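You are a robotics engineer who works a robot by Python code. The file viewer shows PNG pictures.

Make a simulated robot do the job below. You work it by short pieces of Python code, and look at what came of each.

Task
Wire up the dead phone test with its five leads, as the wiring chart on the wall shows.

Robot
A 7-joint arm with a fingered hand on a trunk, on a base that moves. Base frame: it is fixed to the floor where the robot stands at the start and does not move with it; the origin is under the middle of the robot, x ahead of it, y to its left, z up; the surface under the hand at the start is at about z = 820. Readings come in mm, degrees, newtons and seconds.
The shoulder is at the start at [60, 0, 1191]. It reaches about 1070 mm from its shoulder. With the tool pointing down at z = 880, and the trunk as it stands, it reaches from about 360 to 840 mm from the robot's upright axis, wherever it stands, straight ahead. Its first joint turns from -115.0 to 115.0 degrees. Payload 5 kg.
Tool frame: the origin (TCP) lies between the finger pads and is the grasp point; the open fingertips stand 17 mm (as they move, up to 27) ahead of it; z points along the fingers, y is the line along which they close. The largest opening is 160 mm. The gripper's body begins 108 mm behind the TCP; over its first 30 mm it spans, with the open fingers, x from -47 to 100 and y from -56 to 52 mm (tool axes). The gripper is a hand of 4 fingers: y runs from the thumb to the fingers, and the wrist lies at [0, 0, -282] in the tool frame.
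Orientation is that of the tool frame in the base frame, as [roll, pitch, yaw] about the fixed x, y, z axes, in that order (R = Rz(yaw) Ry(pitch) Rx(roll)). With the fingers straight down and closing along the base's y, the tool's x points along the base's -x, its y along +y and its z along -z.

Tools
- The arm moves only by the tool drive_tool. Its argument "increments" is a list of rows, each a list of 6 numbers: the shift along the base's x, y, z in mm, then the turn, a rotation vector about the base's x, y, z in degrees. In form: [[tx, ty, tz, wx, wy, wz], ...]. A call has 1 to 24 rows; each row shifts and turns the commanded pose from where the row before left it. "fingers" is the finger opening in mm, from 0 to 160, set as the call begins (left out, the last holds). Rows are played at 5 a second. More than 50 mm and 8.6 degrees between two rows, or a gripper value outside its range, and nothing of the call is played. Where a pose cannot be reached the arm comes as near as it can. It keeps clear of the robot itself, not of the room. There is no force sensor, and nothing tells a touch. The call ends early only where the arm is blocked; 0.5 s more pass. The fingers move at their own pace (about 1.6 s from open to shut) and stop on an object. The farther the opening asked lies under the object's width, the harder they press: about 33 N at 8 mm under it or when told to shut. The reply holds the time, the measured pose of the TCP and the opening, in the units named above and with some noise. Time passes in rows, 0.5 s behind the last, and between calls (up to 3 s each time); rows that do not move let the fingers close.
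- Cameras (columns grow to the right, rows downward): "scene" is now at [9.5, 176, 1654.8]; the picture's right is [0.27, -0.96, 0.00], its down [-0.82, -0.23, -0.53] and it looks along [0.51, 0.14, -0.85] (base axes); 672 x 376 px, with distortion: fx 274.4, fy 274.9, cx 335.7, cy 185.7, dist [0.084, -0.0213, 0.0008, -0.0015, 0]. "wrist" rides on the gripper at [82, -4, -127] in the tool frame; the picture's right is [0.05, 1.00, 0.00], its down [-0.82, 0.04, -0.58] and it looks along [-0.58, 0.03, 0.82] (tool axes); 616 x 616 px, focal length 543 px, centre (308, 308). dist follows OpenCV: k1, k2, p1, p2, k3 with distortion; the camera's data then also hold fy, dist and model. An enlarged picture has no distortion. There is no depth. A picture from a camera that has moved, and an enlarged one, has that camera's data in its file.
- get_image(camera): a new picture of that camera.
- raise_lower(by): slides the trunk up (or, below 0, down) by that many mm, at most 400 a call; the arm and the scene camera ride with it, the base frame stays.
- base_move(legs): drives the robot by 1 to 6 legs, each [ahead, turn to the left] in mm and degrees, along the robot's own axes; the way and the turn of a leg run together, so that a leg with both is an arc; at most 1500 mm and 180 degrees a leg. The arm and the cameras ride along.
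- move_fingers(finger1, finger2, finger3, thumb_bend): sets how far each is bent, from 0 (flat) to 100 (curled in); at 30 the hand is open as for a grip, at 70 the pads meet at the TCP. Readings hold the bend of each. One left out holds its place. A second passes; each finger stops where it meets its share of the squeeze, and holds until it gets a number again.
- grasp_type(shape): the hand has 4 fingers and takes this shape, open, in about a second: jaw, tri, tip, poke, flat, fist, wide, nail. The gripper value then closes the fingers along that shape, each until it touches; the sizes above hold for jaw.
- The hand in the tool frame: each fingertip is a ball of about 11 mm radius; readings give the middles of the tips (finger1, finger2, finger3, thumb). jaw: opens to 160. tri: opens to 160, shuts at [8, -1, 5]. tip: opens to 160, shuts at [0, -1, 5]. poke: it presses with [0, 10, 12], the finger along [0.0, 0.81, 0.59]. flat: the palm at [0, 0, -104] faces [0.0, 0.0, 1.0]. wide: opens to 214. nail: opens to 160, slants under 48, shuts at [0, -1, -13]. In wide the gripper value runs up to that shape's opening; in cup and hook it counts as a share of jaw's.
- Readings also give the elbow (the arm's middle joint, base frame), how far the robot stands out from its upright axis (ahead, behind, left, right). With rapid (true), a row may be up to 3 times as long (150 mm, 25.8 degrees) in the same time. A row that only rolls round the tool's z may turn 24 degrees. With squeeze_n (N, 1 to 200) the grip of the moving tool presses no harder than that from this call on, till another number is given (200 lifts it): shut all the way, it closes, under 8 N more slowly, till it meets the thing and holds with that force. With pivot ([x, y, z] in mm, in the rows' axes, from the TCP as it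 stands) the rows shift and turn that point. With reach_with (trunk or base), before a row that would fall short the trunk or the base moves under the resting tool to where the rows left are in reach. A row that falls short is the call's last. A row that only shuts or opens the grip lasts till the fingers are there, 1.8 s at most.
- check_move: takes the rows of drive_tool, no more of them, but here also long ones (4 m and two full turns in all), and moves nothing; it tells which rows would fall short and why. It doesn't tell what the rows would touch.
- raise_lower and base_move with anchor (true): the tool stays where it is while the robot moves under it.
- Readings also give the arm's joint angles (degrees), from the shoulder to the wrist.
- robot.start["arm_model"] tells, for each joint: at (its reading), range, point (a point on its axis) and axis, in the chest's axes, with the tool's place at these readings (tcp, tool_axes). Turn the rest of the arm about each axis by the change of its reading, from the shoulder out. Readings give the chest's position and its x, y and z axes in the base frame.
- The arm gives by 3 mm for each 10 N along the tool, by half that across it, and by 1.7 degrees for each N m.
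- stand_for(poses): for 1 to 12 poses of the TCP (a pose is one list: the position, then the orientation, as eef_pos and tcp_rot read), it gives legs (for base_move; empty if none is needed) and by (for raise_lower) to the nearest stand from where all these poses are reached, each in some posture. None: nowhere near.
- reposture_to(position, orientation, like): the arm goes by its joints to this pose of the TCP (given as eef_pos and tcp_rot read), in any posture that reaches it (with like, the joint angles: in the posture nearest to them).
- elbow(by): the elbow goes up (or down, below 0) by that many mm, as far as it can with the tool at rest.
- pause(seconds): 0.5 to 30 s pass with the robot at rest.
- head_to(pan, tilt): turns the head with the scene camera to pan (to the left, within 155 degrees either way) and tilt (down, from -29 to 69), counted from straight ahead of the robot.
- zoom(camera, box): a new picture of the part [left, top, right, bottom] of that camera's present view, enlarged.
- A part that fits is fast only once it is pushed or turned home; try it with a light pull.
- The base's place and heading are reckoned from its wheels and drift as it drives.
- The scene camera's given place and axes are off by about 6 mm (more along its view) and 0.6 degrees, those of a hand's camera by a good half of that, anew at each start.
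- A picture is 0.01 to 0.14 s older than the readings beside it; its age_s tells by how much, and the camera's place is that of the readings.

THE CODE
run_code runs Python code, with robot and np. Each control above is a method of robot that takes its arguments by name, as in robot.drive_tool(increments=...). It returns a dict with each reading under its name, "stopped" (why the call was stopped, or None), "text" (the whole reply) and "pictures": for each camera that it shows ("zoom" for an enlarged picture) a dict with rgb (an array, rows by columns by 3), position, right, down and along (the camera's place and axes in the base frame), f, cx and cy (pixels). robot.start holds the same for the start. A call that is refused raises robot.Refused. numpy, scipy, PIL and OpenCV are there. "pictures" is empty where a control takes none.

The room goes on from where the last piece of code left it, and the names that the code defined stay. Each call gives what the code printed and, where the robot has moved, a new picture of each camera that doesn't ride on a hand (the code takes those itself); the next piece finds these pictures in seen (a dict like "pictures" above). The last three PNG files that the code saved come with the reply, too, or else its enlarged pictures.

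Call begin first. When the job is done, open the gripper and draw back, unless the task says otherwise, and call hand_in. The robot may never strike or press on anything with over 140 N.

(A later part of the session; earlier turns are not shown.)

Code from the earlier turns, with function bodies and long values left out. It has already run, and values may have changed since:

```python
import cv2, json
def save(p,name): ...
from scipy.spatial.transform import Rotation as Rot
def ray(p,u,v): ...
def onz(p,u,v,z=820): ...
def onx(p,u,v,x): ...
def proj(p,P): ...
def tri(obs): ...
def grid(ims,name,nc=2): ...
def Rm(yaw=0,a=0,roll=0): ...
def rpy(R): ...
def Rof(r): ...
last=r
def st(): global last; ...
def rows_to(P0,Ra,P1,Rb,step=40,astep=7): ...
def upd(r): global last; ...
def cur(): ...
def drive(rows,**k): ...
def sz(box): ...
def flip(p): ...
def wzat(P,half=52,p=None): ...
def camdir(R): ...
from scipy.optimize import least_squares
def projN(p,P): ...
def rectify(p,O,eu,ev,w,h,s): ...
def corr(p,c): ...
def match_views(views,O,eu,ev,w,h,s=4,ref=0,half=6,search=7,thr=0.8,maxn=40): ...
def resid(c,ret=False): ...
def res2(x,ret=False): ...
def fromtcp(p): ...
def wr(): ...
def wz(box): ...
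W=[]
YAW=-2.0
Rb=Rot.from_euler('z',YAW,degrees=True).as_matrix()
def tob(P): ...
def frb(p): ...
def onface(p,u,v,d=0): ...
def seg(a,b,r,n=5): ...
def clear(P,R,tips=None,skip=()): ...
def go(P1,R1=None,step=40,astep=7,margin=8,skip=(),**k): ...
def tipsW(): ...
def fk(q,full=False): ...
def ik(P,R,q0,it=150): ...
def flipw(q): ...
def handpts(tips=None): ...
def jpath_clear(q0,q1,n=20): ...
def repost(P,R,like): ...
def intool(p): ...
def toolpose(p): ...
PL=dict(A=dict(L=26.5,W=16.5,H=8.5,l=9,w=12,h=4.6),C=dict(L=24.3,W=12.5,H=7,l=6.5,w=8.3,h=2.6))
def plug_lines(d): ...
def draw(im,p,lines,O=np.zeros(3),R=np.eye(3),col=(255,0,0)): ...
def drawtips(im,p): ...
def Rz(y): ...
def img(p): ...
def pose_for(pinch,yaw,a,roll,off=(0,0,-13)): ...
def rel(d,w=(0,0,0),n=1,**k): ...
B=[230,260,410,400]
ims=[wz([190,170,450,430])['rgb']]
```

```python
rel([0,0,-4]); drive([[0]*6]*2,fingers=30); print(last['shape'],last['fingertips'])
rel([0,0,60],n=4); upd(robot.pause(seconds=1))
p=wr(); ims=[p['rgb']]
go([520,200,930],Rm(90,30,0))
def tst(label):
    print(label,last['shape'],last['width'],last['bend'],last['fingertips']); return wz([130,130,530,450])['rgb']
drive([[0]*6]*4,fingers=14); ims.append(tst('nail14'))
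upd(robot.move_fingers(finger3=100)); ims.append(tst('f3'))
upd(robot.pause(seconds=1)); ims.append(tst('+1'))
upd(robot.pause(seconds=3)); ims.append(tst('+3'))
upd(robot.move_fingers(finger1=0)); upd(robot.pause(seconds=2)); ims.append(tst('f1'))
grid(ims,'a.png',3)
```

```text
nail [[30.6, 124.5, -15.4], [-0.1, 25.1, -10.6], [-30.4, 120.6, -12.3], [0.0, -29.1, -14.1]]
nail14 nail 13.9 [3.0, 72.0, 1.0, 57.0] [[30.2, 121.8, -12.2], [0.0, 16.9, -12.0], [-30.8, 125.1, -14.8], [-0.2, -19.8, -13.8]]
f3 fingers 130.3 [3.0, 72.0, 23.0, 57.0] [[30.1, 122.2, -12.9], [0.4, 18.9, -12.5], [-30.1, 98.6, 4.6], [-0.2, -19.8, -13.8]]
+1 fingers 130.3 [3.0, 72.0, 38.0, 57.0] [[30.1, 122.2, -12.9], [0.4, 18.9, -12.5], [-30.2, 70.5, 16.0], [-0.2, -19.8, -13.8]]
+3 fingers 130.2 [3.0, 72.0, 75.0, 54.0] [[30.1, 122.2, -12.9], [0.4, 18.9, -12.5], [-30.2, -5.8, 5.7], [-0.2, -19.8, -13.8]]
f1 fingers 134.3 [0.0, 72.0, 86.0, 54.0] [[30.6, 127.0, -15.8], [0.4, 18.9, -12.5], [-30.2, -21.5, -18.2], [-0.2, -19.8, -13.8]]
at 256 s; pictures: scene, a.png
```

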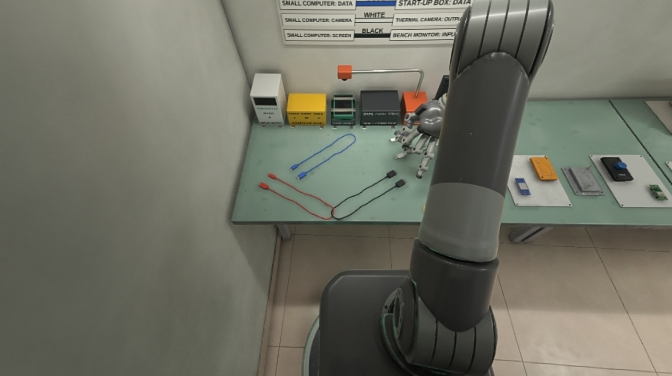

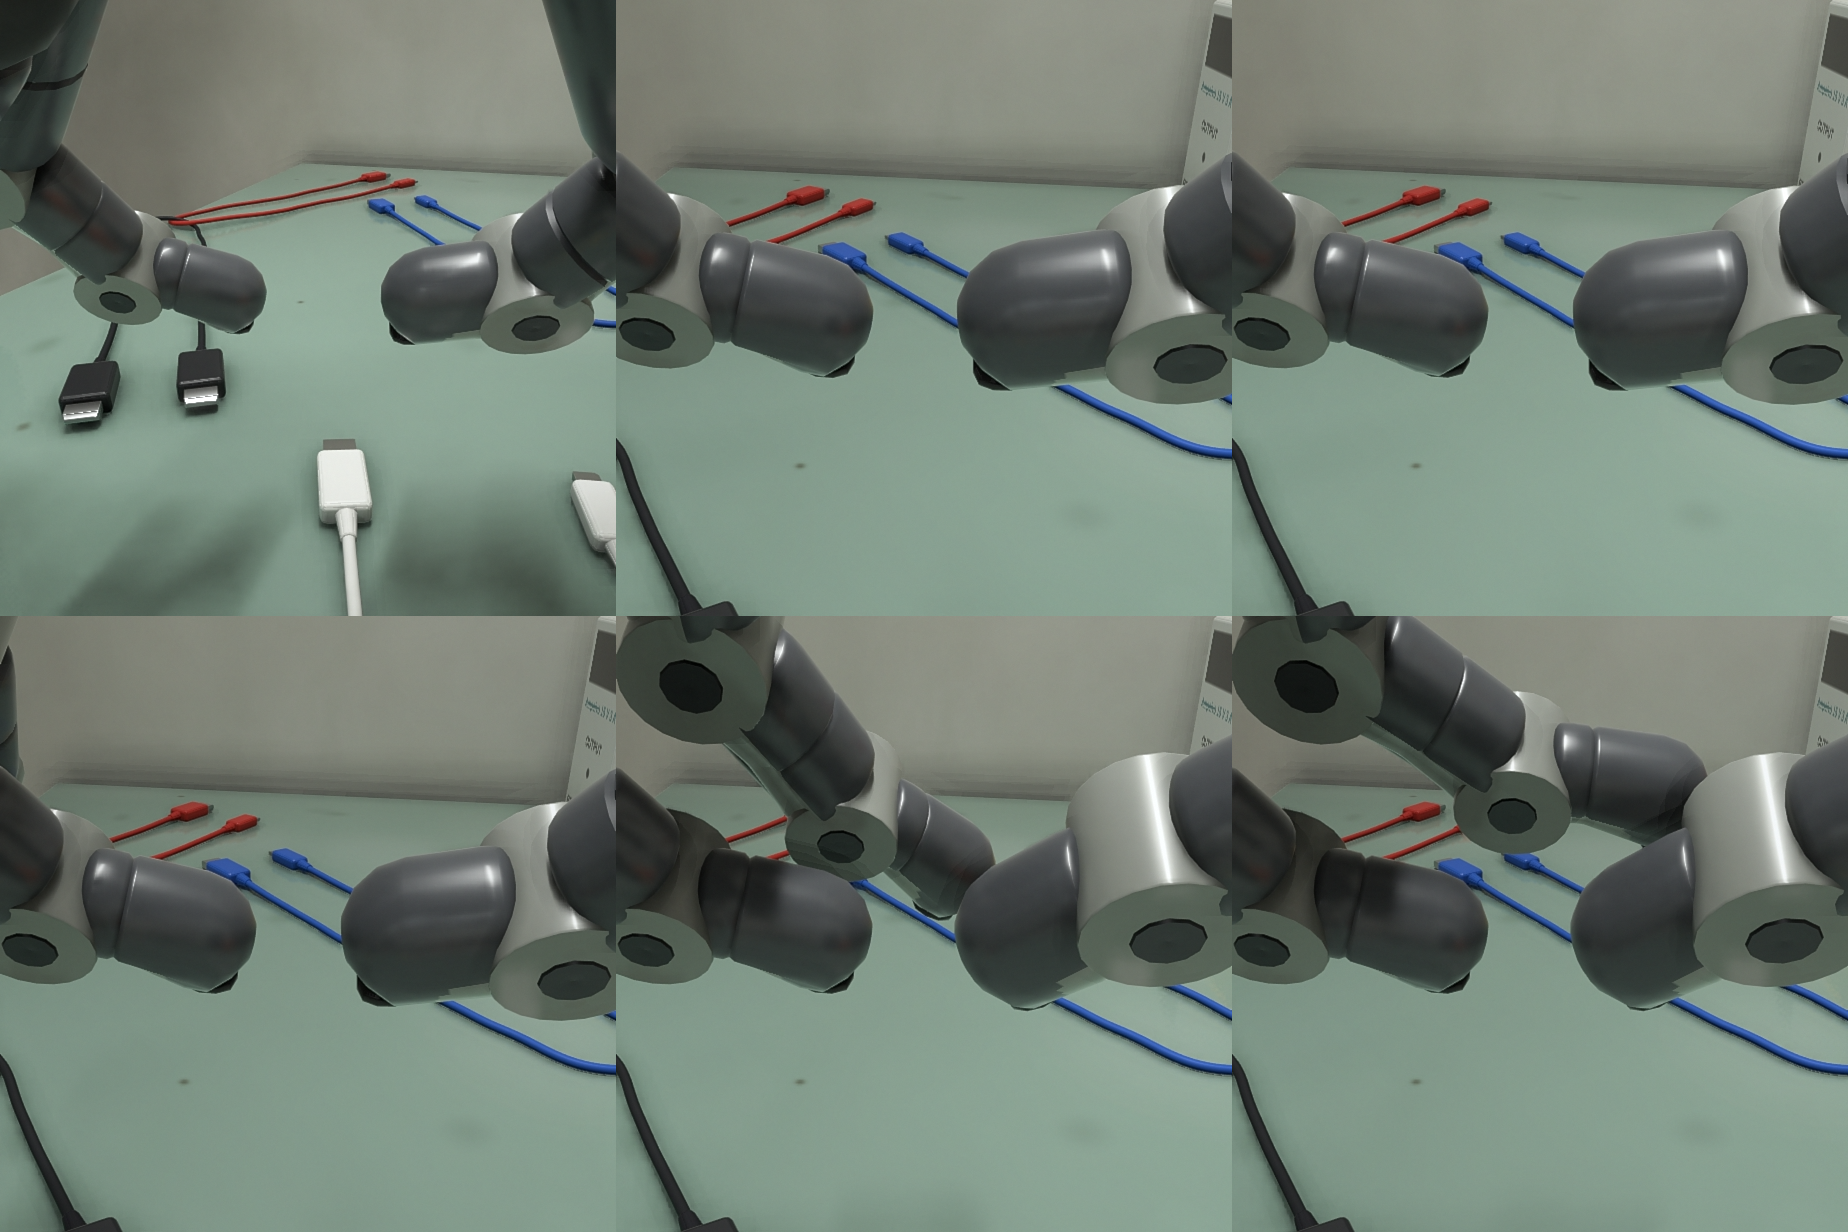

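```python
ims=[]
drive([[0]*6]*6,fingers=30,squeeze_n=200); drive([[0]*6]*4,fingers=14); ims.append(tst('nail14'))
upd(robot.move_fingers(finger3=0)); upd(robot.pause(seconds=6)); ims.append(tst('f3=0, 7 s'))
for b in (25,35,42,50):
    upd(robot.move_fingers(finger3=b)); upd(robot.pause(seconds=4)); ims.append(tst(f'f3={b}'))
upd(robot.move_fingers(finger3=100)); upd(robot.pause(seconds=6)); ims.append(tst('f3=100'))
upd(robot.move_fingers(finger3=0)); upd(robot.pause(seconds=6)); ims.append(tst('f3=0'))
grid([cv2.resize(i,(400,400)) for i in ims],'a.png',4)
```

```text
nail14 nail 12.7 [3.0, 72.0, 3.0, 57.0] [[29.8, 121.9, -11.7], [0.5, 16.5, -11.6], [-30.5, 122.1, -11.5], [0.1, -19.8, -13.7]]
f3=0, 7 s fingers 130.1 [3.0, 72.0, 2.0, 57.0] [[29.8, 121.9, -11.7], [0.5, 16.5, -11.6], [-30.8, 123.3, -12.7], [0.1, -19.8, -13.7]]
f3=25 fingers 130.2 [3.0, 72.0, 25.0, 57.0] [[29.8, 121.9, -11.7], [0.5, 16.5, -11.6], [-29.4, 97.0, 3.2], [0.1, -19.8, -13.7]]
f3=35 fingers 130.2 [3.0, 72.0, 35.0, 57.0] [[29.8, 121.9, -11.7], [0.5, 16.5, -11.6], [-30.9, 82.2, 5.9], [0.1, -19.8, -13.7]]
f3=42 fingers 130.2 [3.0, 72.0, 42.0, 57.0] [[29.8, 121.9, -11.7], [0.5, 16.5, -11.6], [-29.8, 67.2, 6.3], [0.1, -19.8, -13.7]]
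f3=50 fingers 130.2 [3.0, 72.0, 50.0, 57.0] [[29.8, 121.9, -11.7], [0.5, 16.5, -11.6], [-30.4, 51.1, 5.7], [0.1, -19.8, -13.7]]
f3=100 fingers 129.5 [3.0, 72.0, 100.0, 60.0] [[29.8, 121.9, -11.7], [0.5, 16.5, -11.6], [-29.9, -24.8, -52.8], [-0.1, -19.1, -14.4]]
f3=0 fingers 129.9 [3.0, 72.0, 0.0, 57.0] [[29.8, 121.9, -11.7], [0.5, 16.5, -11.6], [-30.1, 126.1, -16.1], [0.6, -20.6, -14.0]]
at 302 s; pictures: scene, a.png
```

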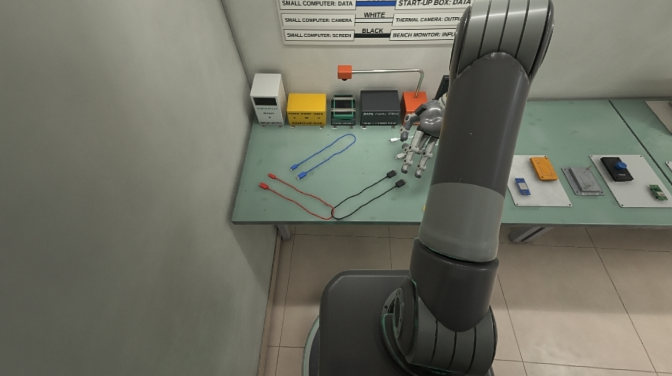

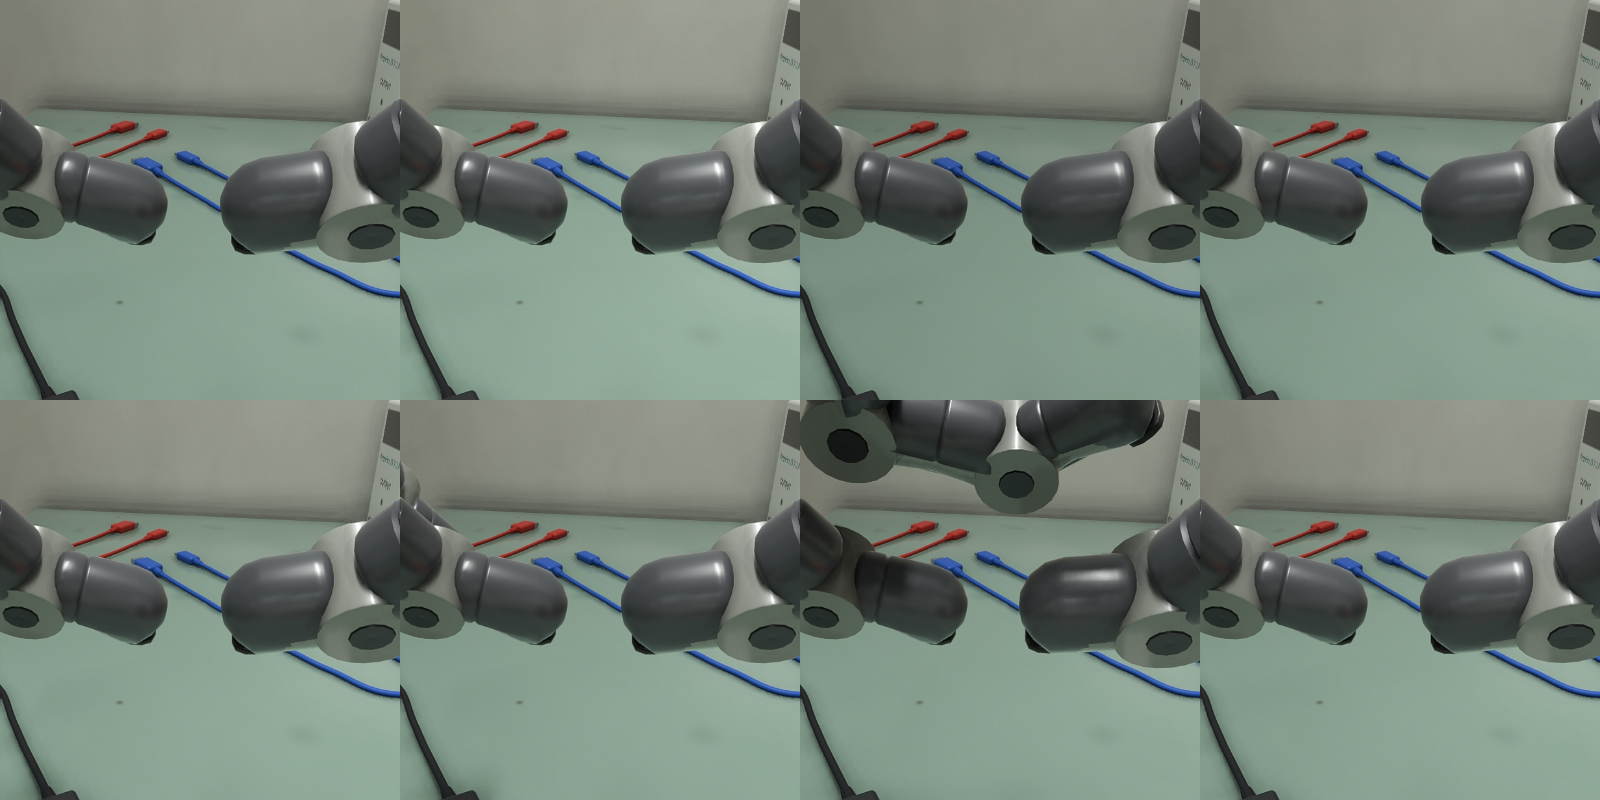

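```python
ims=[]
for b in (55,62,70,78,85,90,95,100):
    upd(robot.move_fingers(finger3=b)); upd(robot.pause(seconds=2)); ims.append(tst(f'f3={b}'))
grid([cv2.resize(i,(400,400)) for i in ims],'a.png',4)
```

```text
f3=55 fingers 130.0 [3.0, 72.0, 55.0, 57.0] [[29.8, 121.9, -11.7], [0.5, 16.5, -11.6], [-29.4, 41.5, 6.7], [0.6, -20.6, -14.0]]
f3=62 fingers 129.8 [3.0, 72.0, 62.0, 54.0] [[29.8, 121.9, -11.7], [0.5, 16.5, -11.6], [-30.1, 27.0, 6.8], [0.2, -19.1, -13.8]]
f3=70 fingers 129.7 [3.0, 72.0, 70.0, 54.0] [[29.8, 121.9, -11.7], [0.5, 16.5, -11.6], [-29.8, 10.5, 6.6], [0.2, -19.1, -13.8]]
f3=78 fingers 129.8 [2.0, 72.0, 78.0, 54.0] [[29.8, 121.5, -13.8], [0.5, 16.5, -11.6], [-29.4, -4.7, -6.2], [0.2, -19.1, -13.8]]
f3=85 fingers 130.0 [2.0, 72.0, 85.0, 54.0] [[29.8, 121.5, -13.8], [0.5, 16.5, -11.6], [-30.2, -16.4, -20.6], [0.2, -19.1, -13.8]]
f3=90 fingers 130.1 [2.0, 72.0, 90.0, 54.0] [[29.7, 123.2, -13.6], [0.5, 16.5, -11.6], [-30.0, -21.2, -31.3], [0.2, -19.1, -13.8]]
f3=95 fingers 130.5 [2.0, 72.0, 95.0, 54.0] [[29.7, 123.2, -13.6], [0.5, 16.5, -11.6], [-30.5, -23.1, -41.7], [0.2, -19.1, -13.8]]
f3=100 fingers 130.6 [2.0, 72.0, 100.0, 59.0] [[29.7, 123.2, -13.6], [0.5, 16.5, -11.6], [-30.4, -25.4, -52.6], [-0.2, -18.7, -14.1]]
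at 325 s; pictures: scene, a.png
```

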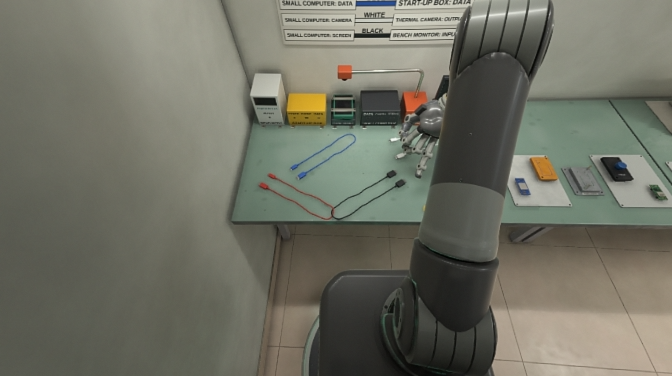

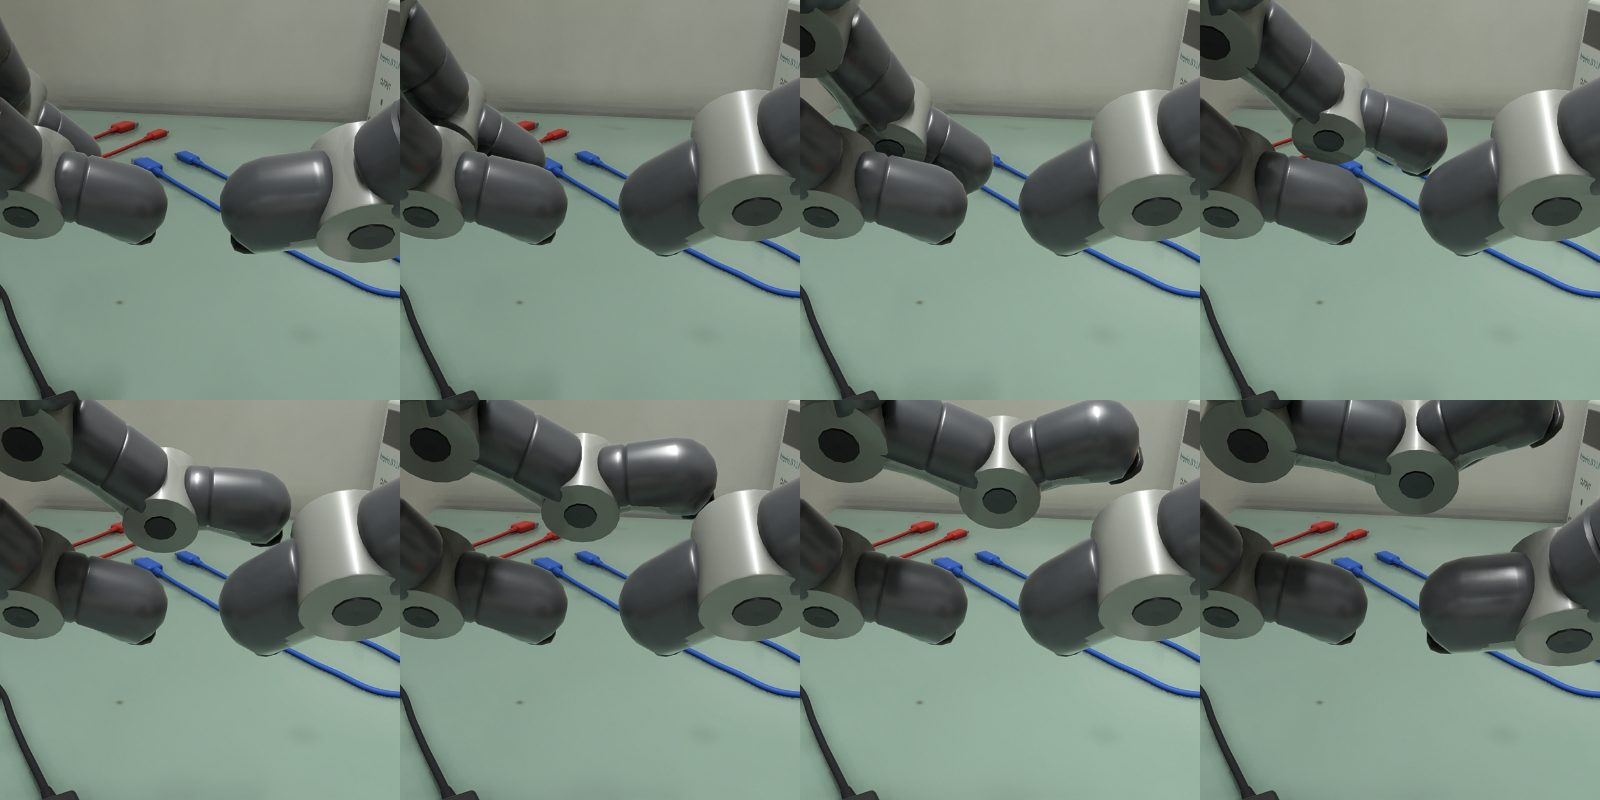

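```python
drive([[0]*6]*8,fingers=28); print(last['shape'],last['fingertips'])
def topview(c,yaw,ztop=828,size=60,s=10,p=None):
    p=p or wr(); c=np.array([c[0],c[1],ztop],float)
    z=wzat(c,int(np.clip(size*0.62*p['f']/np.linalg.norm(c-p['position']),52,300)),p)
    f=Rz(yaw)[:,0]; l=Rz(yaw)[:,1]
    im=rectify(z,c,-l,-f,size,size,s); n=size*s
    for k in range(0,n+1,5*s):
        L=14 if k%(10*s)==0 else 7
        for a,b in (((k,0),(k,L)),((0,k),(L,k)),((k,n),(k,n-L)),((n,k),(n-L,k))): cv2.line(im,a,b,(255,0,0),1)
    global TV; TV=dict(c=c,f=f,l=l,s=s,n=n,z=z,yaw=yaw); return im
def tvpt(u,v,T=None):
    T=T or TV; return T['c']-T['l']*(u-T['n']/2)/T['s']-T['f']*(v-T['n']/2)/T['s']
def tvplug(front,rear,T=None):
    a=tvpt(*front,T); b=tvpt(*rear,T); d=a-b; y=np.degrees(np.arctan2(d[1],d[0])); print('rear',b,'yaw',round(y,1),'len',round(np.linalg.norm(d),1)); return b,y
go([535,205,875],Rm(108,0,0)); im=topview([546,175],108,828.3); grid([im,wr()['rgb']],'a.png')
```

```text
nail [[29.7, 123.2, -13.6], [-0.5, 24.3, -11.4], [-30.5, 124.1, -14.4], [-0.8, -27.5, -13.2]]
at 329 s; pictures: scene, a.png
```

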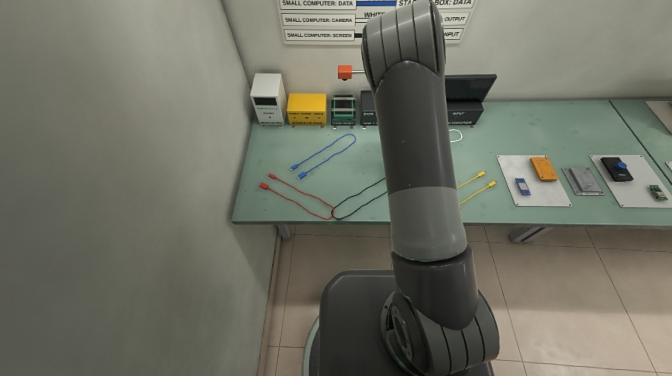

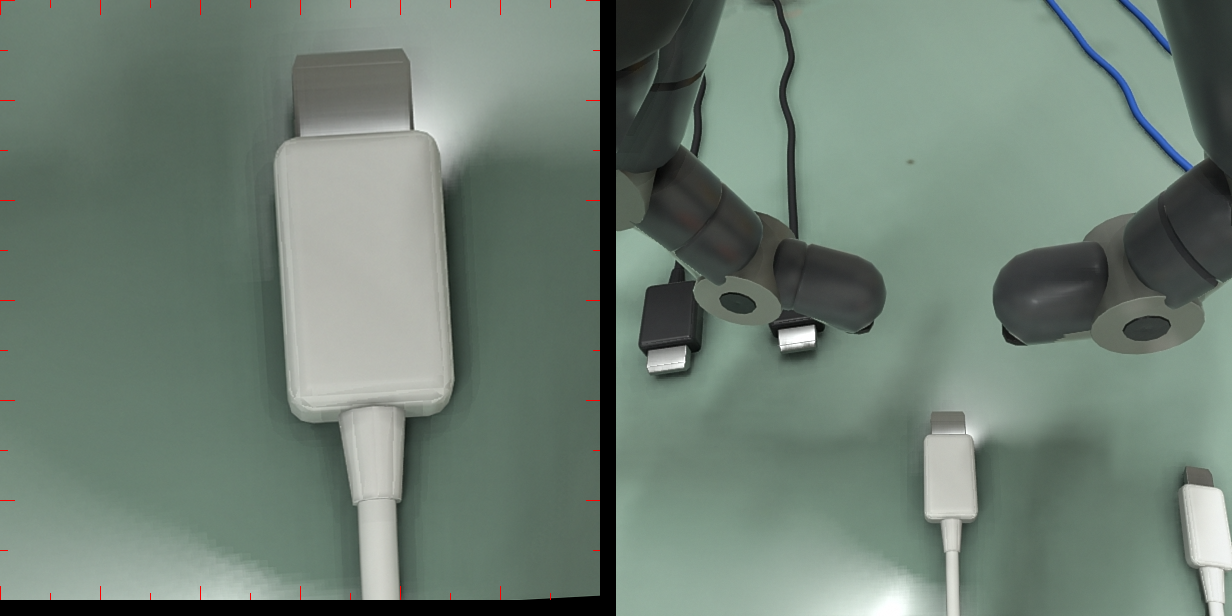

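```python
def cur_avg():
    p=wr(); Pc,Rc=toolpose(p); P,R=cur(); return (P+Pc)/2,R
def descend(rear,yaw,ahead=6,a=30,roll=2.7,zend=822.3,side=0):
    R=Rm(yaw,a,roll); Q=np.array(rear,float)+Rz(yaw)@[ahead,side,0]
    go([Q[0],Q[1],max(cur()[0][2]-10,860)],R); go([Q[0],Q[1],834],R,skip=('table',),step=12)
    Pc,_=toolpose(wr()); P,_=cur(); print('cam',Pc,'tcp',P)
    rel([Q[0]-Pc[0],Q[1]-Pc[1],0]); rel([0,0,zend-(Pc[2]+P[2])/2],n=3)
    P,Rr=cur(); print('down',P,'rot err',(Rz(yaw).T@Rot.from_matrix(Rr@R.T).as_rotvec(degrees=True)).round(2),tipsW()[:,2],last['joint angles'])
B=[230,240,410,420]
rear,yaw=tvplug((356,133),(370,396))
descend(rear,yaw); ims=[wz([190,220,450,420])['rgb']]
drive([[0]*6],fingers=0,squeeze_n=6); upd(robot.pause(seconds=1)); print(last['width'],last['fingertips']); ims.append(wz(B)['rgb'])
rel([0,0,12],n=3); rel([0,0,24],n=3); print(last['width'],last['fingertips']); ims.append(wz(B)['rgb'])
grid(ims,'a.png',3)
```

```text
rear [555.62 168.03 828.3 ] yaw 111.0 len 26.3
cam [553.72 172.91 833.77] tcp [555.3 173.9 833. ]
down [554.8 174.2 824.7] rot err [ 0.43  0.35 -0.35] [828.47 835.89 859.04 835.05] [11.2, 68.7, -14.0, 63.1, -119.0, -90.3, -29.9]
9.0 [[30.0, 122.0, -11.6], [0.5, 13.2, -13.0], [-29.8, 98.3, 2.8], [0.2, -20.7, -13.9]]
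8.1 [[30.0, 105.7, -0.6], [0.6, 12.4, -10.6], [-30.1, 105.1, -1.2], [-0.1, -19.5, -14.2]]
at 338 s; pictures: scene, a.png
```

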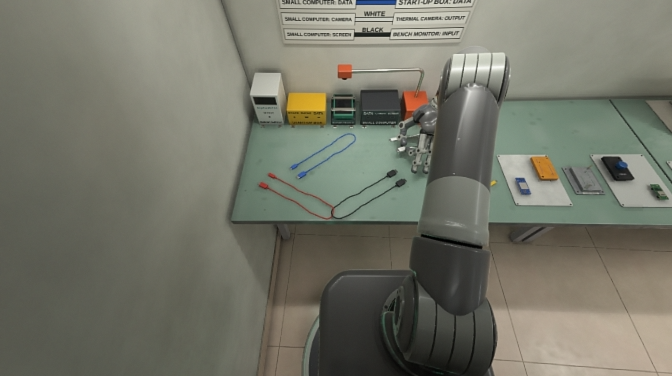

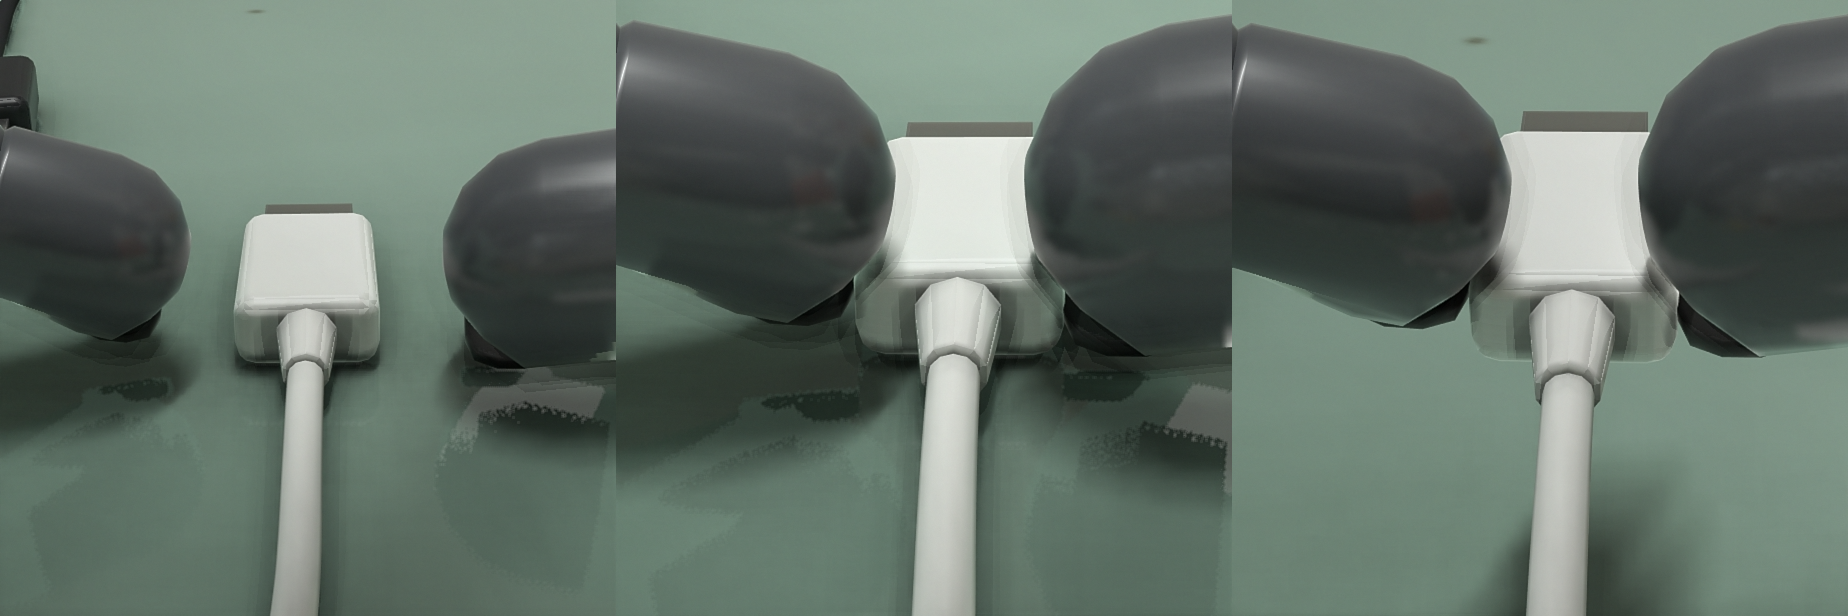

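```python
B=[270,260,374,364]
ims=[wz(B)['rgb']]
drive([[0]*6]*3,squeeze_n=18); upd(robot.pause(seconds=1)); print(last['width'],last['fingertips']); ims.append(wz(B)['rgb'])
upd(robot.move_fingers(finger1=0,finger3=0)); print(last['fingertips'])
for i in range(3): upd(robot.pause(seconds=3)); print(last['bend'],last['fingertips'])
ims.append(wz(B)['rgb'])
grid(ims,'a.png',3)
```

```text
7.5 [[29.7, 95.7, 3.6], [0.6, 12.4, -10.6], [-30.0, 93.8, 4.1], [-0.3, -19.7, -12.8]]
[[30.5, 120.2, -10.3], [0.6, 12.4, -10.6], [-30.1, 119.6, -9.6], [-0.3, -19.7, -12.8]]
[4.0, 73.0, 4.0, 58.0] [[30.5, 122.2, -11.1], [0.6, 12.4, -10.6], [-29.9, 121.9, -12.3], [-0.3, -19.7, -12.8]]
[4.0, 73.0, 4.0, 58.0] [[30.5, 122.2, -11.1], [0.6, 12.4, -10.6], [-29.9, 121.9, -12.3], [-0.3, -19.7, -12.8]]
[4.0, 73.0, 4.0, 58.0] [[30.5, 122.2, -11.1], [0.6, 12.4, -10.6], [-29.9, 121.9, -12.3], [-0.3, -19.7, -12.8]]
at 350 s; pictures: scene, a.png
```

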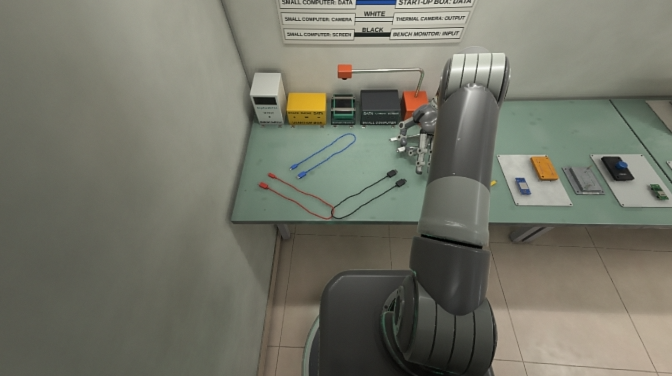

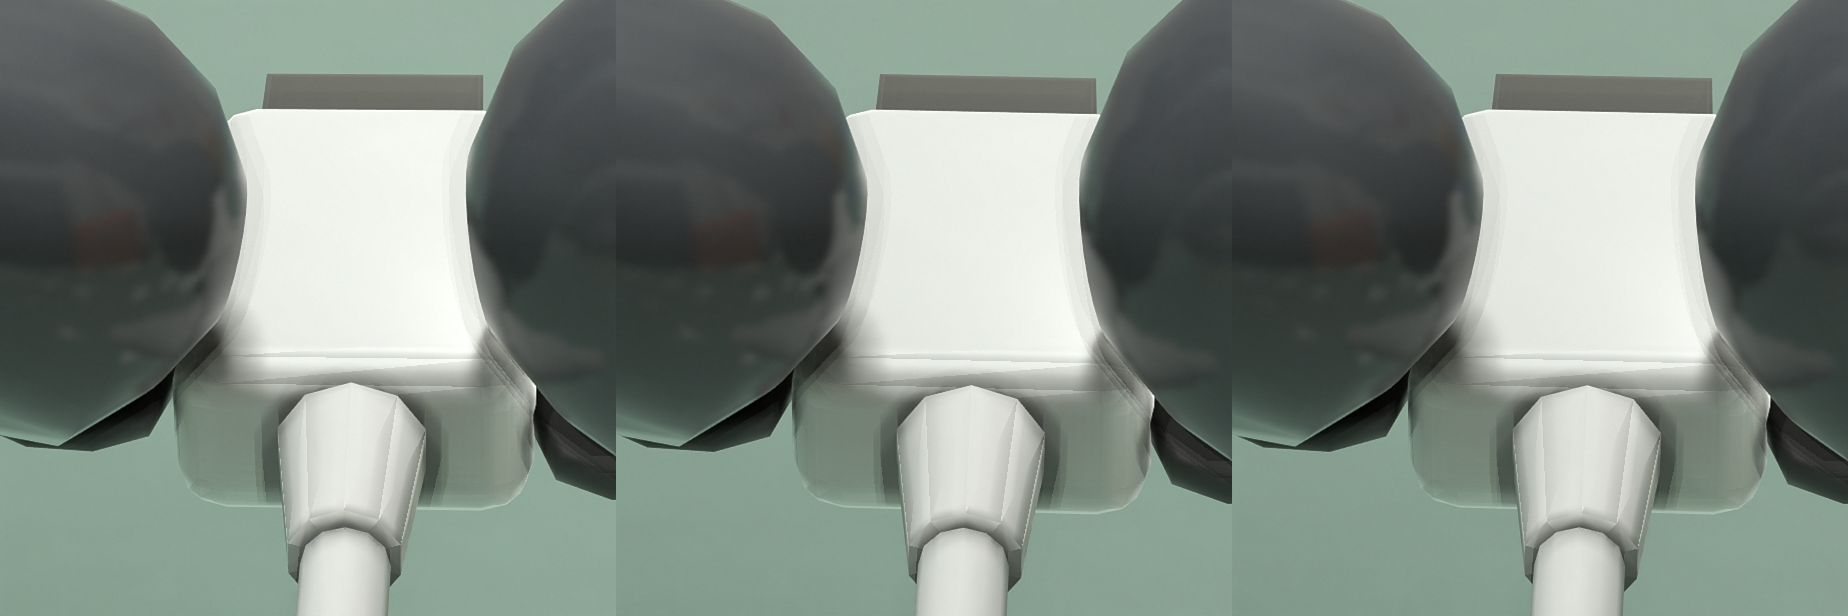

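```python
go([560,190,880],Rm(95,30,1),step=20,astep=5); print(last['joint angles'])
go([580,215,885],Rm(50,30,0),step=20,astep=5); print(last['joint angles'])
r=upd(robot.raise_lower(by=110,anchor=True)); print(r['eef_pos'],r['joint angles'],r['chest position'])
go([600,240,880],Rm(15,30,0),step=20,astep=5); print(last['joint angles'])
go(frb([-85,0,868]),Rm(-2,30,0),step=20,astep=5); print(last['joint angles'],last['elbow'])
p=wr(); grid([p['rgb'],wz(B)['rgb']],'a.png')
```

```text
[11.5, 57.6, -13.3, 76.5, -115.7, -82.0, -25.4]
[4.9, 46.0, -15.9, 100.5, -100.7, -49.7, -17.2]
[581.2, 215.5, 886.7] [8.6, 58.8, -11.1, 95.8, -93.3, -43.7, -30.2] [-96.5, 285.4, 1293.9]
[1.4, 55.7, -7.6, 105.4, -54.1, -21.8, -42.3]
[-7.2, 58.7, -12.0, 101.2, -37.0, -14.5, -39.8] [310.8, 315.4, 1463.8]
at 359 s; pictures: scene, a.png
```

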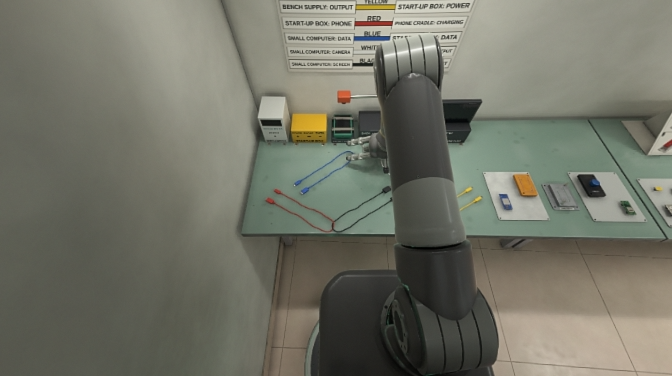

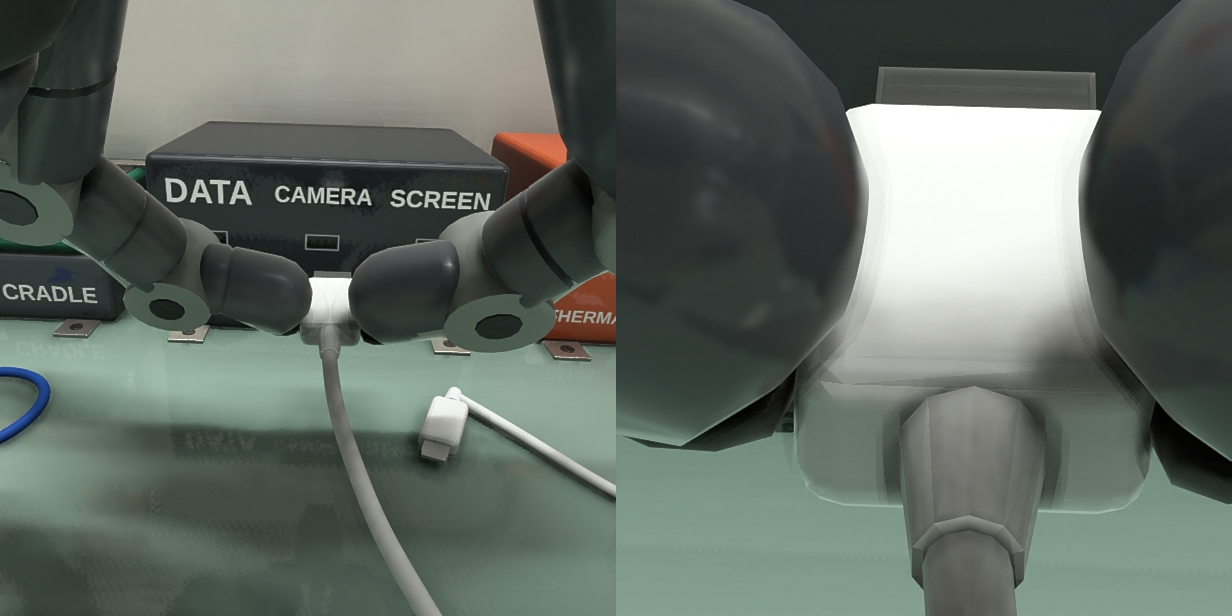

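```python
PL['A']=dict(L=26.7,W=16.6,H=8.5,l=9,w=12,h=4.5,t=1.95,r=1.7)
PL['C']=dict(L=24.3,W=12.5,H=7,l=6.5,w=8.3,h=2.6,t=1.9,r=1.4)
def fit_plug(z,d,f,x0=None):
    # f: features in picture z; the fit is in the tool frame
    q=intool(z); L,W,H,r=d['L'],d['W'],d['H'],d['r']
    E=dict(front=([-r,0,H/2-r],[0,1,0]),bottom=([-L+r,0,-H/2+r],[0,1,0]),left=([-L+r,W/2-r,0],[0,0,1]),right=([-L+r,-W/2+r,0],[0,0,1]))
    Pt=dict(tl=[d['l']-d['t'],d['w']/2,d['h']/2],tr=[d['l']-d['t'],-d['w']/2,d['h']/2])
    Rn=Rm(0,30,0).T
    def pose(x): return x[:3],Rn@Rot.from_euler('xyz',x[3:],degrees=True).as_matrix()
    def res(x):
        O,R=pose(x); out=[]
        for k,pts in f.items():
            if k in Pt: out+=list((projN(q,O+R@Pt[k])-pts)*160/q['f'])
            elif k=='ttop':
                for uv in pts:
                    o,dd=ray(q,*uv); n=np.cross(dd,R[:,1]); n/=np.linalg.norm(n); out.append(n@(O+R@Pt['tl']-o))
            else:
                a,e=E[k]; a=O+R@a; e=R@e; cen=O+R@[-L/2,0,0]
                for uv in pts:
                    o,dd=ray(q,*uv); n=np.cross(dd,e); n/=np.linalg.norm(n); n*=np.sign(n@(a-cen)); out.append(n@(o-a)-r)
        return np.r_[np.array(out)/0.04,x[3:]/20]
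    s=least_squares(res,np.r_[Rn@[20,0,0],0,0,0] if x0 is None else x0); O,R=pose(s.x)
    sd=np.sqrt(np.diag(np.linalg.inv(s.jac.T@s.jac)))
    print('tip (fwd,left,up at a=30)',Rn.T@(O+R@[d['l'],0,0]),'roll,pitch(down+),yaw',s.x[3:],'res',(s.fun[:-3]*0.04).round(2),'sd',sd)
    return dict(O=O,R=R,d=d,z=z,x=s.x,tip=O+R@[d['l'],0,0])
zp=wz(B)
G=fit_plug(zp,PL['A'],dict(tl=(263,67),tr=(479,73),front=[(270,104),(475,110)],left=[(180,420)],right=[(534,430)],bottom=[(225,505),(500,513)]))
im=draw(img(zp),intool(zp),plug_lines(PL['A']),G['O'],G['R'])
def faceview(p,y,zc=865,w=30,h=20,s=20): return rectify(p,frb([0,y,zc]),-Rb[:,1],[0,0,-1],w,h,s)
def ticks(im,s,step=1):
    n=im.shape[1]; m=im.shape[0]
    for k in range(0,n+1,s*step): cv2.line(im,(k,0),(k,12 if k%100==0 else 5),(255,0,0),1)
    for k in range(0,m+1,s*step): cv2.line(im,(0,k),(12 if k%100==0 else 5,k),(255,0,0),1)
    return im
p=wr(); zport=wzat(frb([0,0,865]),52,p); zref=wz([160,120,480,440])
grid([im,ticks(faceview(zport,0),20)],'a.png')
```

```text
tip (fwd,left,up at a=30) [29.5  -3.64  1.83] roll,pitch(down+),yaw [-1.31 -6.42 -0.68] res [-0.05 -0.04  0.06 -0.06  0.09  0.06 -0.01 -0.01  0.05  0.  ] sd [0.25 0.03 0.32 0.2  0.17 0.08]
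at 359 s; pictures: a.png
```

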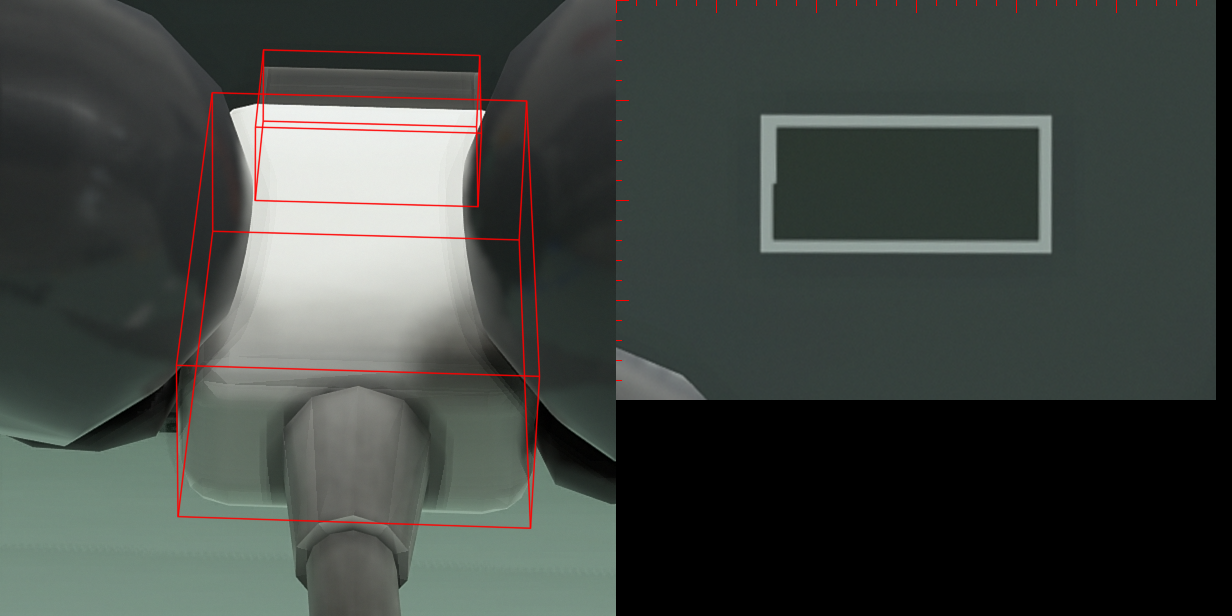

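```python
zf=dict(f=542.6*616/180,cx=(308-230)*616/180,cy=(308-240)*616/180)
for dd in (PL['A'],dict(PL['A'],L=27.5),dict(PL['A'],H=9),dict(PL['A'],W=17),dict(PL['A'],r=1.2)):
    g=fit_plug(zf,dd,dict(tl=(291,122),tr=(416,123),front=[(290,137),(410,137)],left=[(241,305)],right=[(447,315)],bottom=[(265,354),(425,355)]))
# side and top views again, with a fine grid
a=np.array([579,195.9,828.]); f=Rz(100.7)[:,0]; l=Rz(100.7)[:,1]
c=a-f*9
im1=rectify(W[0][2],[c[0],c[1],827.],-f,l,50,26,20)
im2=rectify(W[1][2],[*(c+l*8.3)[:2],825.],-f,[0,0,-1],50,26,20)
grid([ticks(im1,20),ticks(im2,20)],'a.png',1); print(W[0][2]['position'],W[1][2]['position'])
```

```text
tip (fwd,left,up at a=30) [28.71 -3.98  0.55] roll,pitch(down+),yaw [-3.02 -1.88 -1.25] res [-0.05 -0.04  0.05 -0.11  0.08  0.11 -0.02 -0.03  0.06  0.  ] sd [0.25 0.03 0.32 0.19 0.15 0.08]
tip (fwd,left,up at a=30) [29.73 -4.    0.07] roll,pitch(down+),yaw [-3.02 -1.24 -1.24] res [-0.02  0.01  0.02 -0.07  0.03  0.05 -0.01 -0.01  0.04 -0.01] sd [0.25 0.03 0.33 0.19 0.15 0.08]
tip (fwd,left,up at a=30) [29.78 -4.01 -0.03] roll,pitch(down+),yaw [-3.07 -1.56 -1.28] res [-0.01  0.09  0.01  0.01 -0.07 -0.05  0.04  0.04  0.   -0.04] sd [0.25 0.03 0.32 0.19 0.15 0.08]
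tip (fwd,left,up at a=30) [30.94 -4.02 -0.25] roll,pitch(down+),yaw [-3.02 -2.61 -1.24] res [ 0.02 -0.07 -0.02 -0.14  0.13  0.15 -0.09 -0.09  0.07  0.02] sd [0.25 0.03 0.32 0.19 0.15 0.08]
tip (fwd,left,up at a=30) [29.82 -4.01  0.01] roll,pitch(down+),yaw [-3.04 -1.69 -1.24] res [-0.01  0.05  0.01 -0.03 -0.02 -0.    0.01  0.01  0.02 -0.03] sd [0.25 0.03 0.33 0.19 0.15 0.08]
[ 547.06  185.67 1030.49] [386.67 183.4  936.76]
at 359 s; pictures: a.png
```

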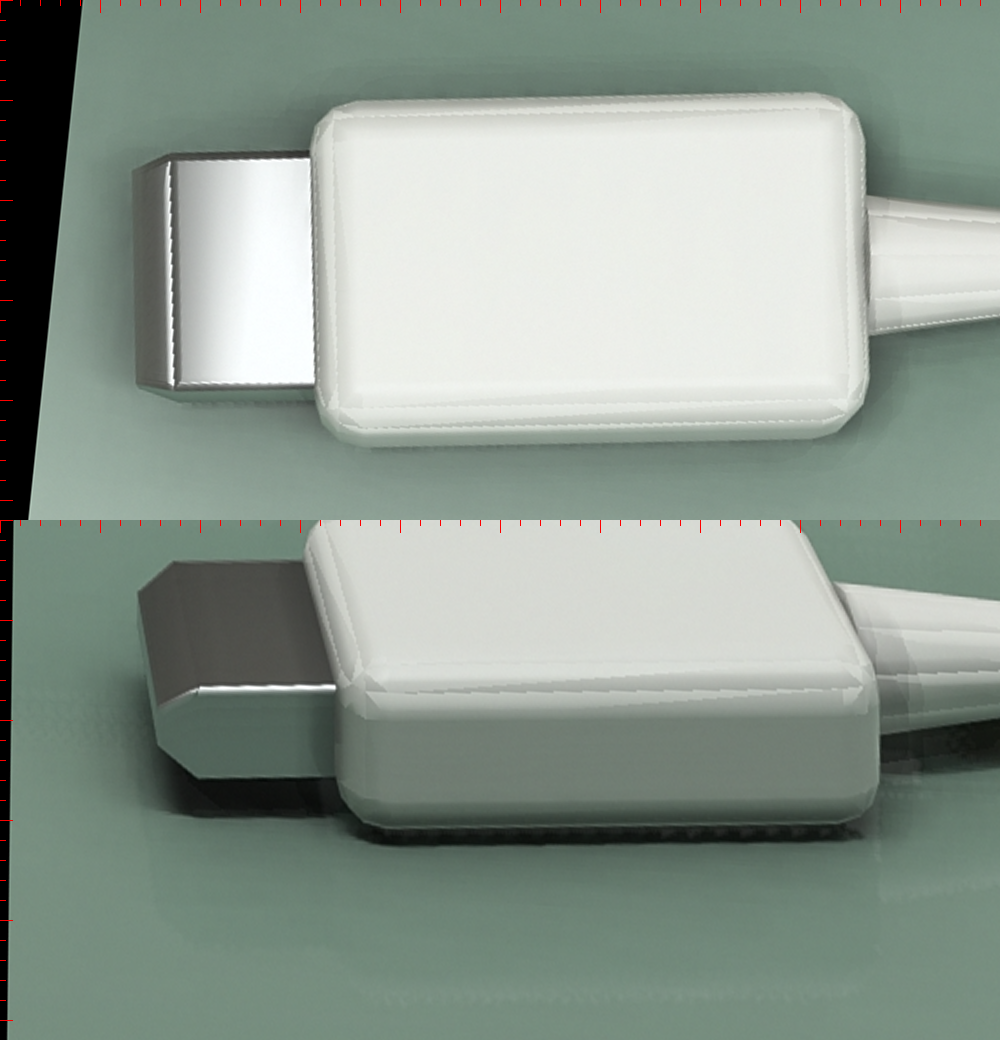

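```python
PL['A']=dict(L=28,W=17,H=9,l=9,w=12,h=4.5,t=1.95,r=2.1)
g=fit_plug(zf,PL['A'],dict(tl=(291,122),tr=(416,123),front=[(290,137),(410,137)],left=[(241,305)],right=[(447,315)],bottom=[(265,354),(425,355)]))
G=fit_plug(zp,PL['A'],dict(tl=(263,67),tr=(479,73),front=[(270,104),(475,110)],left=[(180,420)],right=[(534,430)],bottom=[(225,505),(500,513)]))
def gray(im): return cv2.cvtColor(np.ascontiguousarray(im).astype(np.uint8),cv2.COLOR_RGB2GRAY).astype(np.float32)
def subpix(m):
    _,mx,_,(a,b)=cv2.minMaxLoc(m)
    if a in (0,m.shape[1]-1) or b in (0,m.shape[0]-1): return 0,a,b
    return mx,a+.5*(m[b,a-1]-m[b,a+1])/(m[b,a-1]-2*mx+m[b,a+1]),b+.5*(m[b-1,a]-m[b+1,a])/(m[b-1,a]-2*mx+m[b+1,a])
def make_ref(z,y,zc,ylim=(-45,45),zlim=(8,32),d=0):
    s=8; O=frb([d,y,zc]); g=gray(rectify(z,O,-Rb[:,1],[0,0,-1],120,90,s)); m=np.zeros(g.shape,np.uint8)
    m[int((45-zlim[1])*s):int((45-zlim[0])*s),int((60-ylim[1])*s):int((60-ylim[0])*s)]=1
    pts=cv2.goodFeaturesToTrack(g,40,0.1,3*s,mask=m)[:,0].astype(int)
    return dict(g=g,O=O,pts=pts,s=s,port=np.array([d,y,zc],float),z=z)
def locate(z,ref,show=False):
    s=ref['s']; g=gray(rectify(z,ref['O'],-Rb[:,1],[0,0,-1],120,90,s)); hp=int(3.5*s); sp=int(4*s); X=[];U=[]
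    def w3(x,y): return ref['O']-Rb[:,1]*((x+.5)/s-60)+np.array([0,0,-1.])*((y+.5)/s-45)
    for x,y in ref['pts']:
        if min(x,y)<hp+sp or x>=g.shape[1]-hp-sp or y>=g.shape[0]-hp-sp: continue
        mx,a,b=subpix(cv2.matchTemplate(g[y-hp-sp:y+hp+sp+1,x-hp-sp:x+hp+sp+1],ref['g'][y-hp:y+hp+1,x-hp:x+hp+1],cv2.TM_CCOEFF_NORMED))
        if mx>0.88: X.append(w3(x,y)); U.append(projN(z,w3(x+a-sp,y+b-sp)))
    if len(X)<3: print('locate: only',len(X)); return z
    X=np.array(X);U=np.array(U)
    def res(c): return np.r_[((projN(corr(z,c),X)-U)*170/z['f']/0.04).ravel(),c[:3]/1.0,c[3:]/0.08]
    so=least_squares(res,np.zeros(6),loss='soft_l1',f_scale=2)
    if show: print('locate',len(X),so.x,np.median(np.abs(so.fun[:-6]))*0.04)
    return corr(z,so.x)
ZB=[150,90,490,430]
def track_plug(G):
    # shift of the plug's picture since the fit (mm, right and down)
    z=wz(G.get('box',B)); q=intool(z); out=[]
    for pt,hw,hh in (([1,0,G['d']['H']/2],G['d']['w']*0.5,2.0),([-G['d']['L'],0,0],G['d']['W']*0.42,3.5)):
        u,v=projN(q,G['O']+G['R']@np.array(pt)).astype(int); k=z['f']/150; a=int(hw*k); b=int(hh*k); sp=40
        g0=cv2.copyMakeBorder(gray(G['z']['rgb']),200,200,200,200,cv2.BORDER_REPLICATE); g1=cv2.copyMakeBorder(gray(z['rgb']),200,200,200,200,cv2.BORDER_REPLICATE); u+=200;v+=200
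        mx,x,y=subpix(cv2.matchTemplate(g1[v-b-sp:v+b+sp+1,u-a-sp:u+a+sp+1],g0[v-b:v+b+1,u-a:u+a+1],cv2.TM_CCOEFF_NORMED)); out+=[(x-sp)/k,(y-sp)/k,mx]
    return np.array(out),z
def state(G,ref,show=True):
    z=locate(wz(ZB),ref,show); P,R=toolpose(z); tip=tob(P+R@G['tip'])-ref['port']; ang=Rot.from_matrix(Rb.T@R@G['R']).as_euler('xyz',degrees=True)
    f3=tob(P+R@np.array(last['fingertips'][2])); sh,zz=track_plug(G)
    if show: print('  tip',tip,'ang',ang,'f3 front',round(f3[0]+10,1),'slip',sh)
    im=img(zz); zz2=dict(zz); 
    for k in ('position','right','down','along'): zz2[k]=z[k]
    w,h=G['d']['w']/2+0.62,G['d']['h']/2+0.62
    c=[frb(ref['port']+[0,a,b]) for a,b in ((w,h),(-w,h),(-w,-h),(w,-h))]
    draw(im,zz2,[(c[i],c[(i+1)%4]) for i in range(4)],col=(0,255,0))
    return dict(P=P,R=R,tip=tip,ang=ang,im=im,sh=sh,f3=f3,z=z,zz=zz)
REF=make_ref(zref,0.5,865.8); print(len(REF['pts']))
B=[270,250,374,354]
def shiftbox(G):
    pass
B=[270,260,374,364]
R=Rm(YAW+5.2,33,1.3); go(frb(REF['port']+[-12,0,0])-R@G['tip'],R,step=15,astep=4,margin=3)
S1=state(G,REF); print(last['joint angles'])
grid([S1['im'],S1['z']['rgb']],'a.png')
```

```text
tip (fwd,left,up at a=30) [32.78 -4.06 -1.18] roll,pitch(down+),yaw [-3.03 -1.37 -1.26] res [ 0.08  0.05 -0.08 -0.02 -0.03 -0.01 -0.03 -0.03  0.02 -0.03] sd [0.25 0.03 0.33 0.19 0.15 0.08]
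tip (fwd,left,up at a=30) [33.65 -3.7   0.1 ] roll,pitch(down+),yaw [-1.3  -5.85 -0.7 ] res [ 0.08  0.04 -0.08  0.02 -0.03 -0.06 -0.01 -0.02  0.01 -0.04] sd [0.25 0.03 0.32 0.2  0.16 0.08]
34
locate 30 [ 0.58 -1.15  0.32  0.02  0.02  0.05] 0.005313339379750962
  tip [-11.51   0.37   2.19] ang [-0.19 -9.08  4.1 ] f3 front -27.6 slip [-0.01  0.01  0.99  0.23 -0.32  0.46]
[-3.0, 62.0, -9.0, 94.9, -41.7, -16.8, -40.4]
at 360 s; pictures: scene, a.png
```

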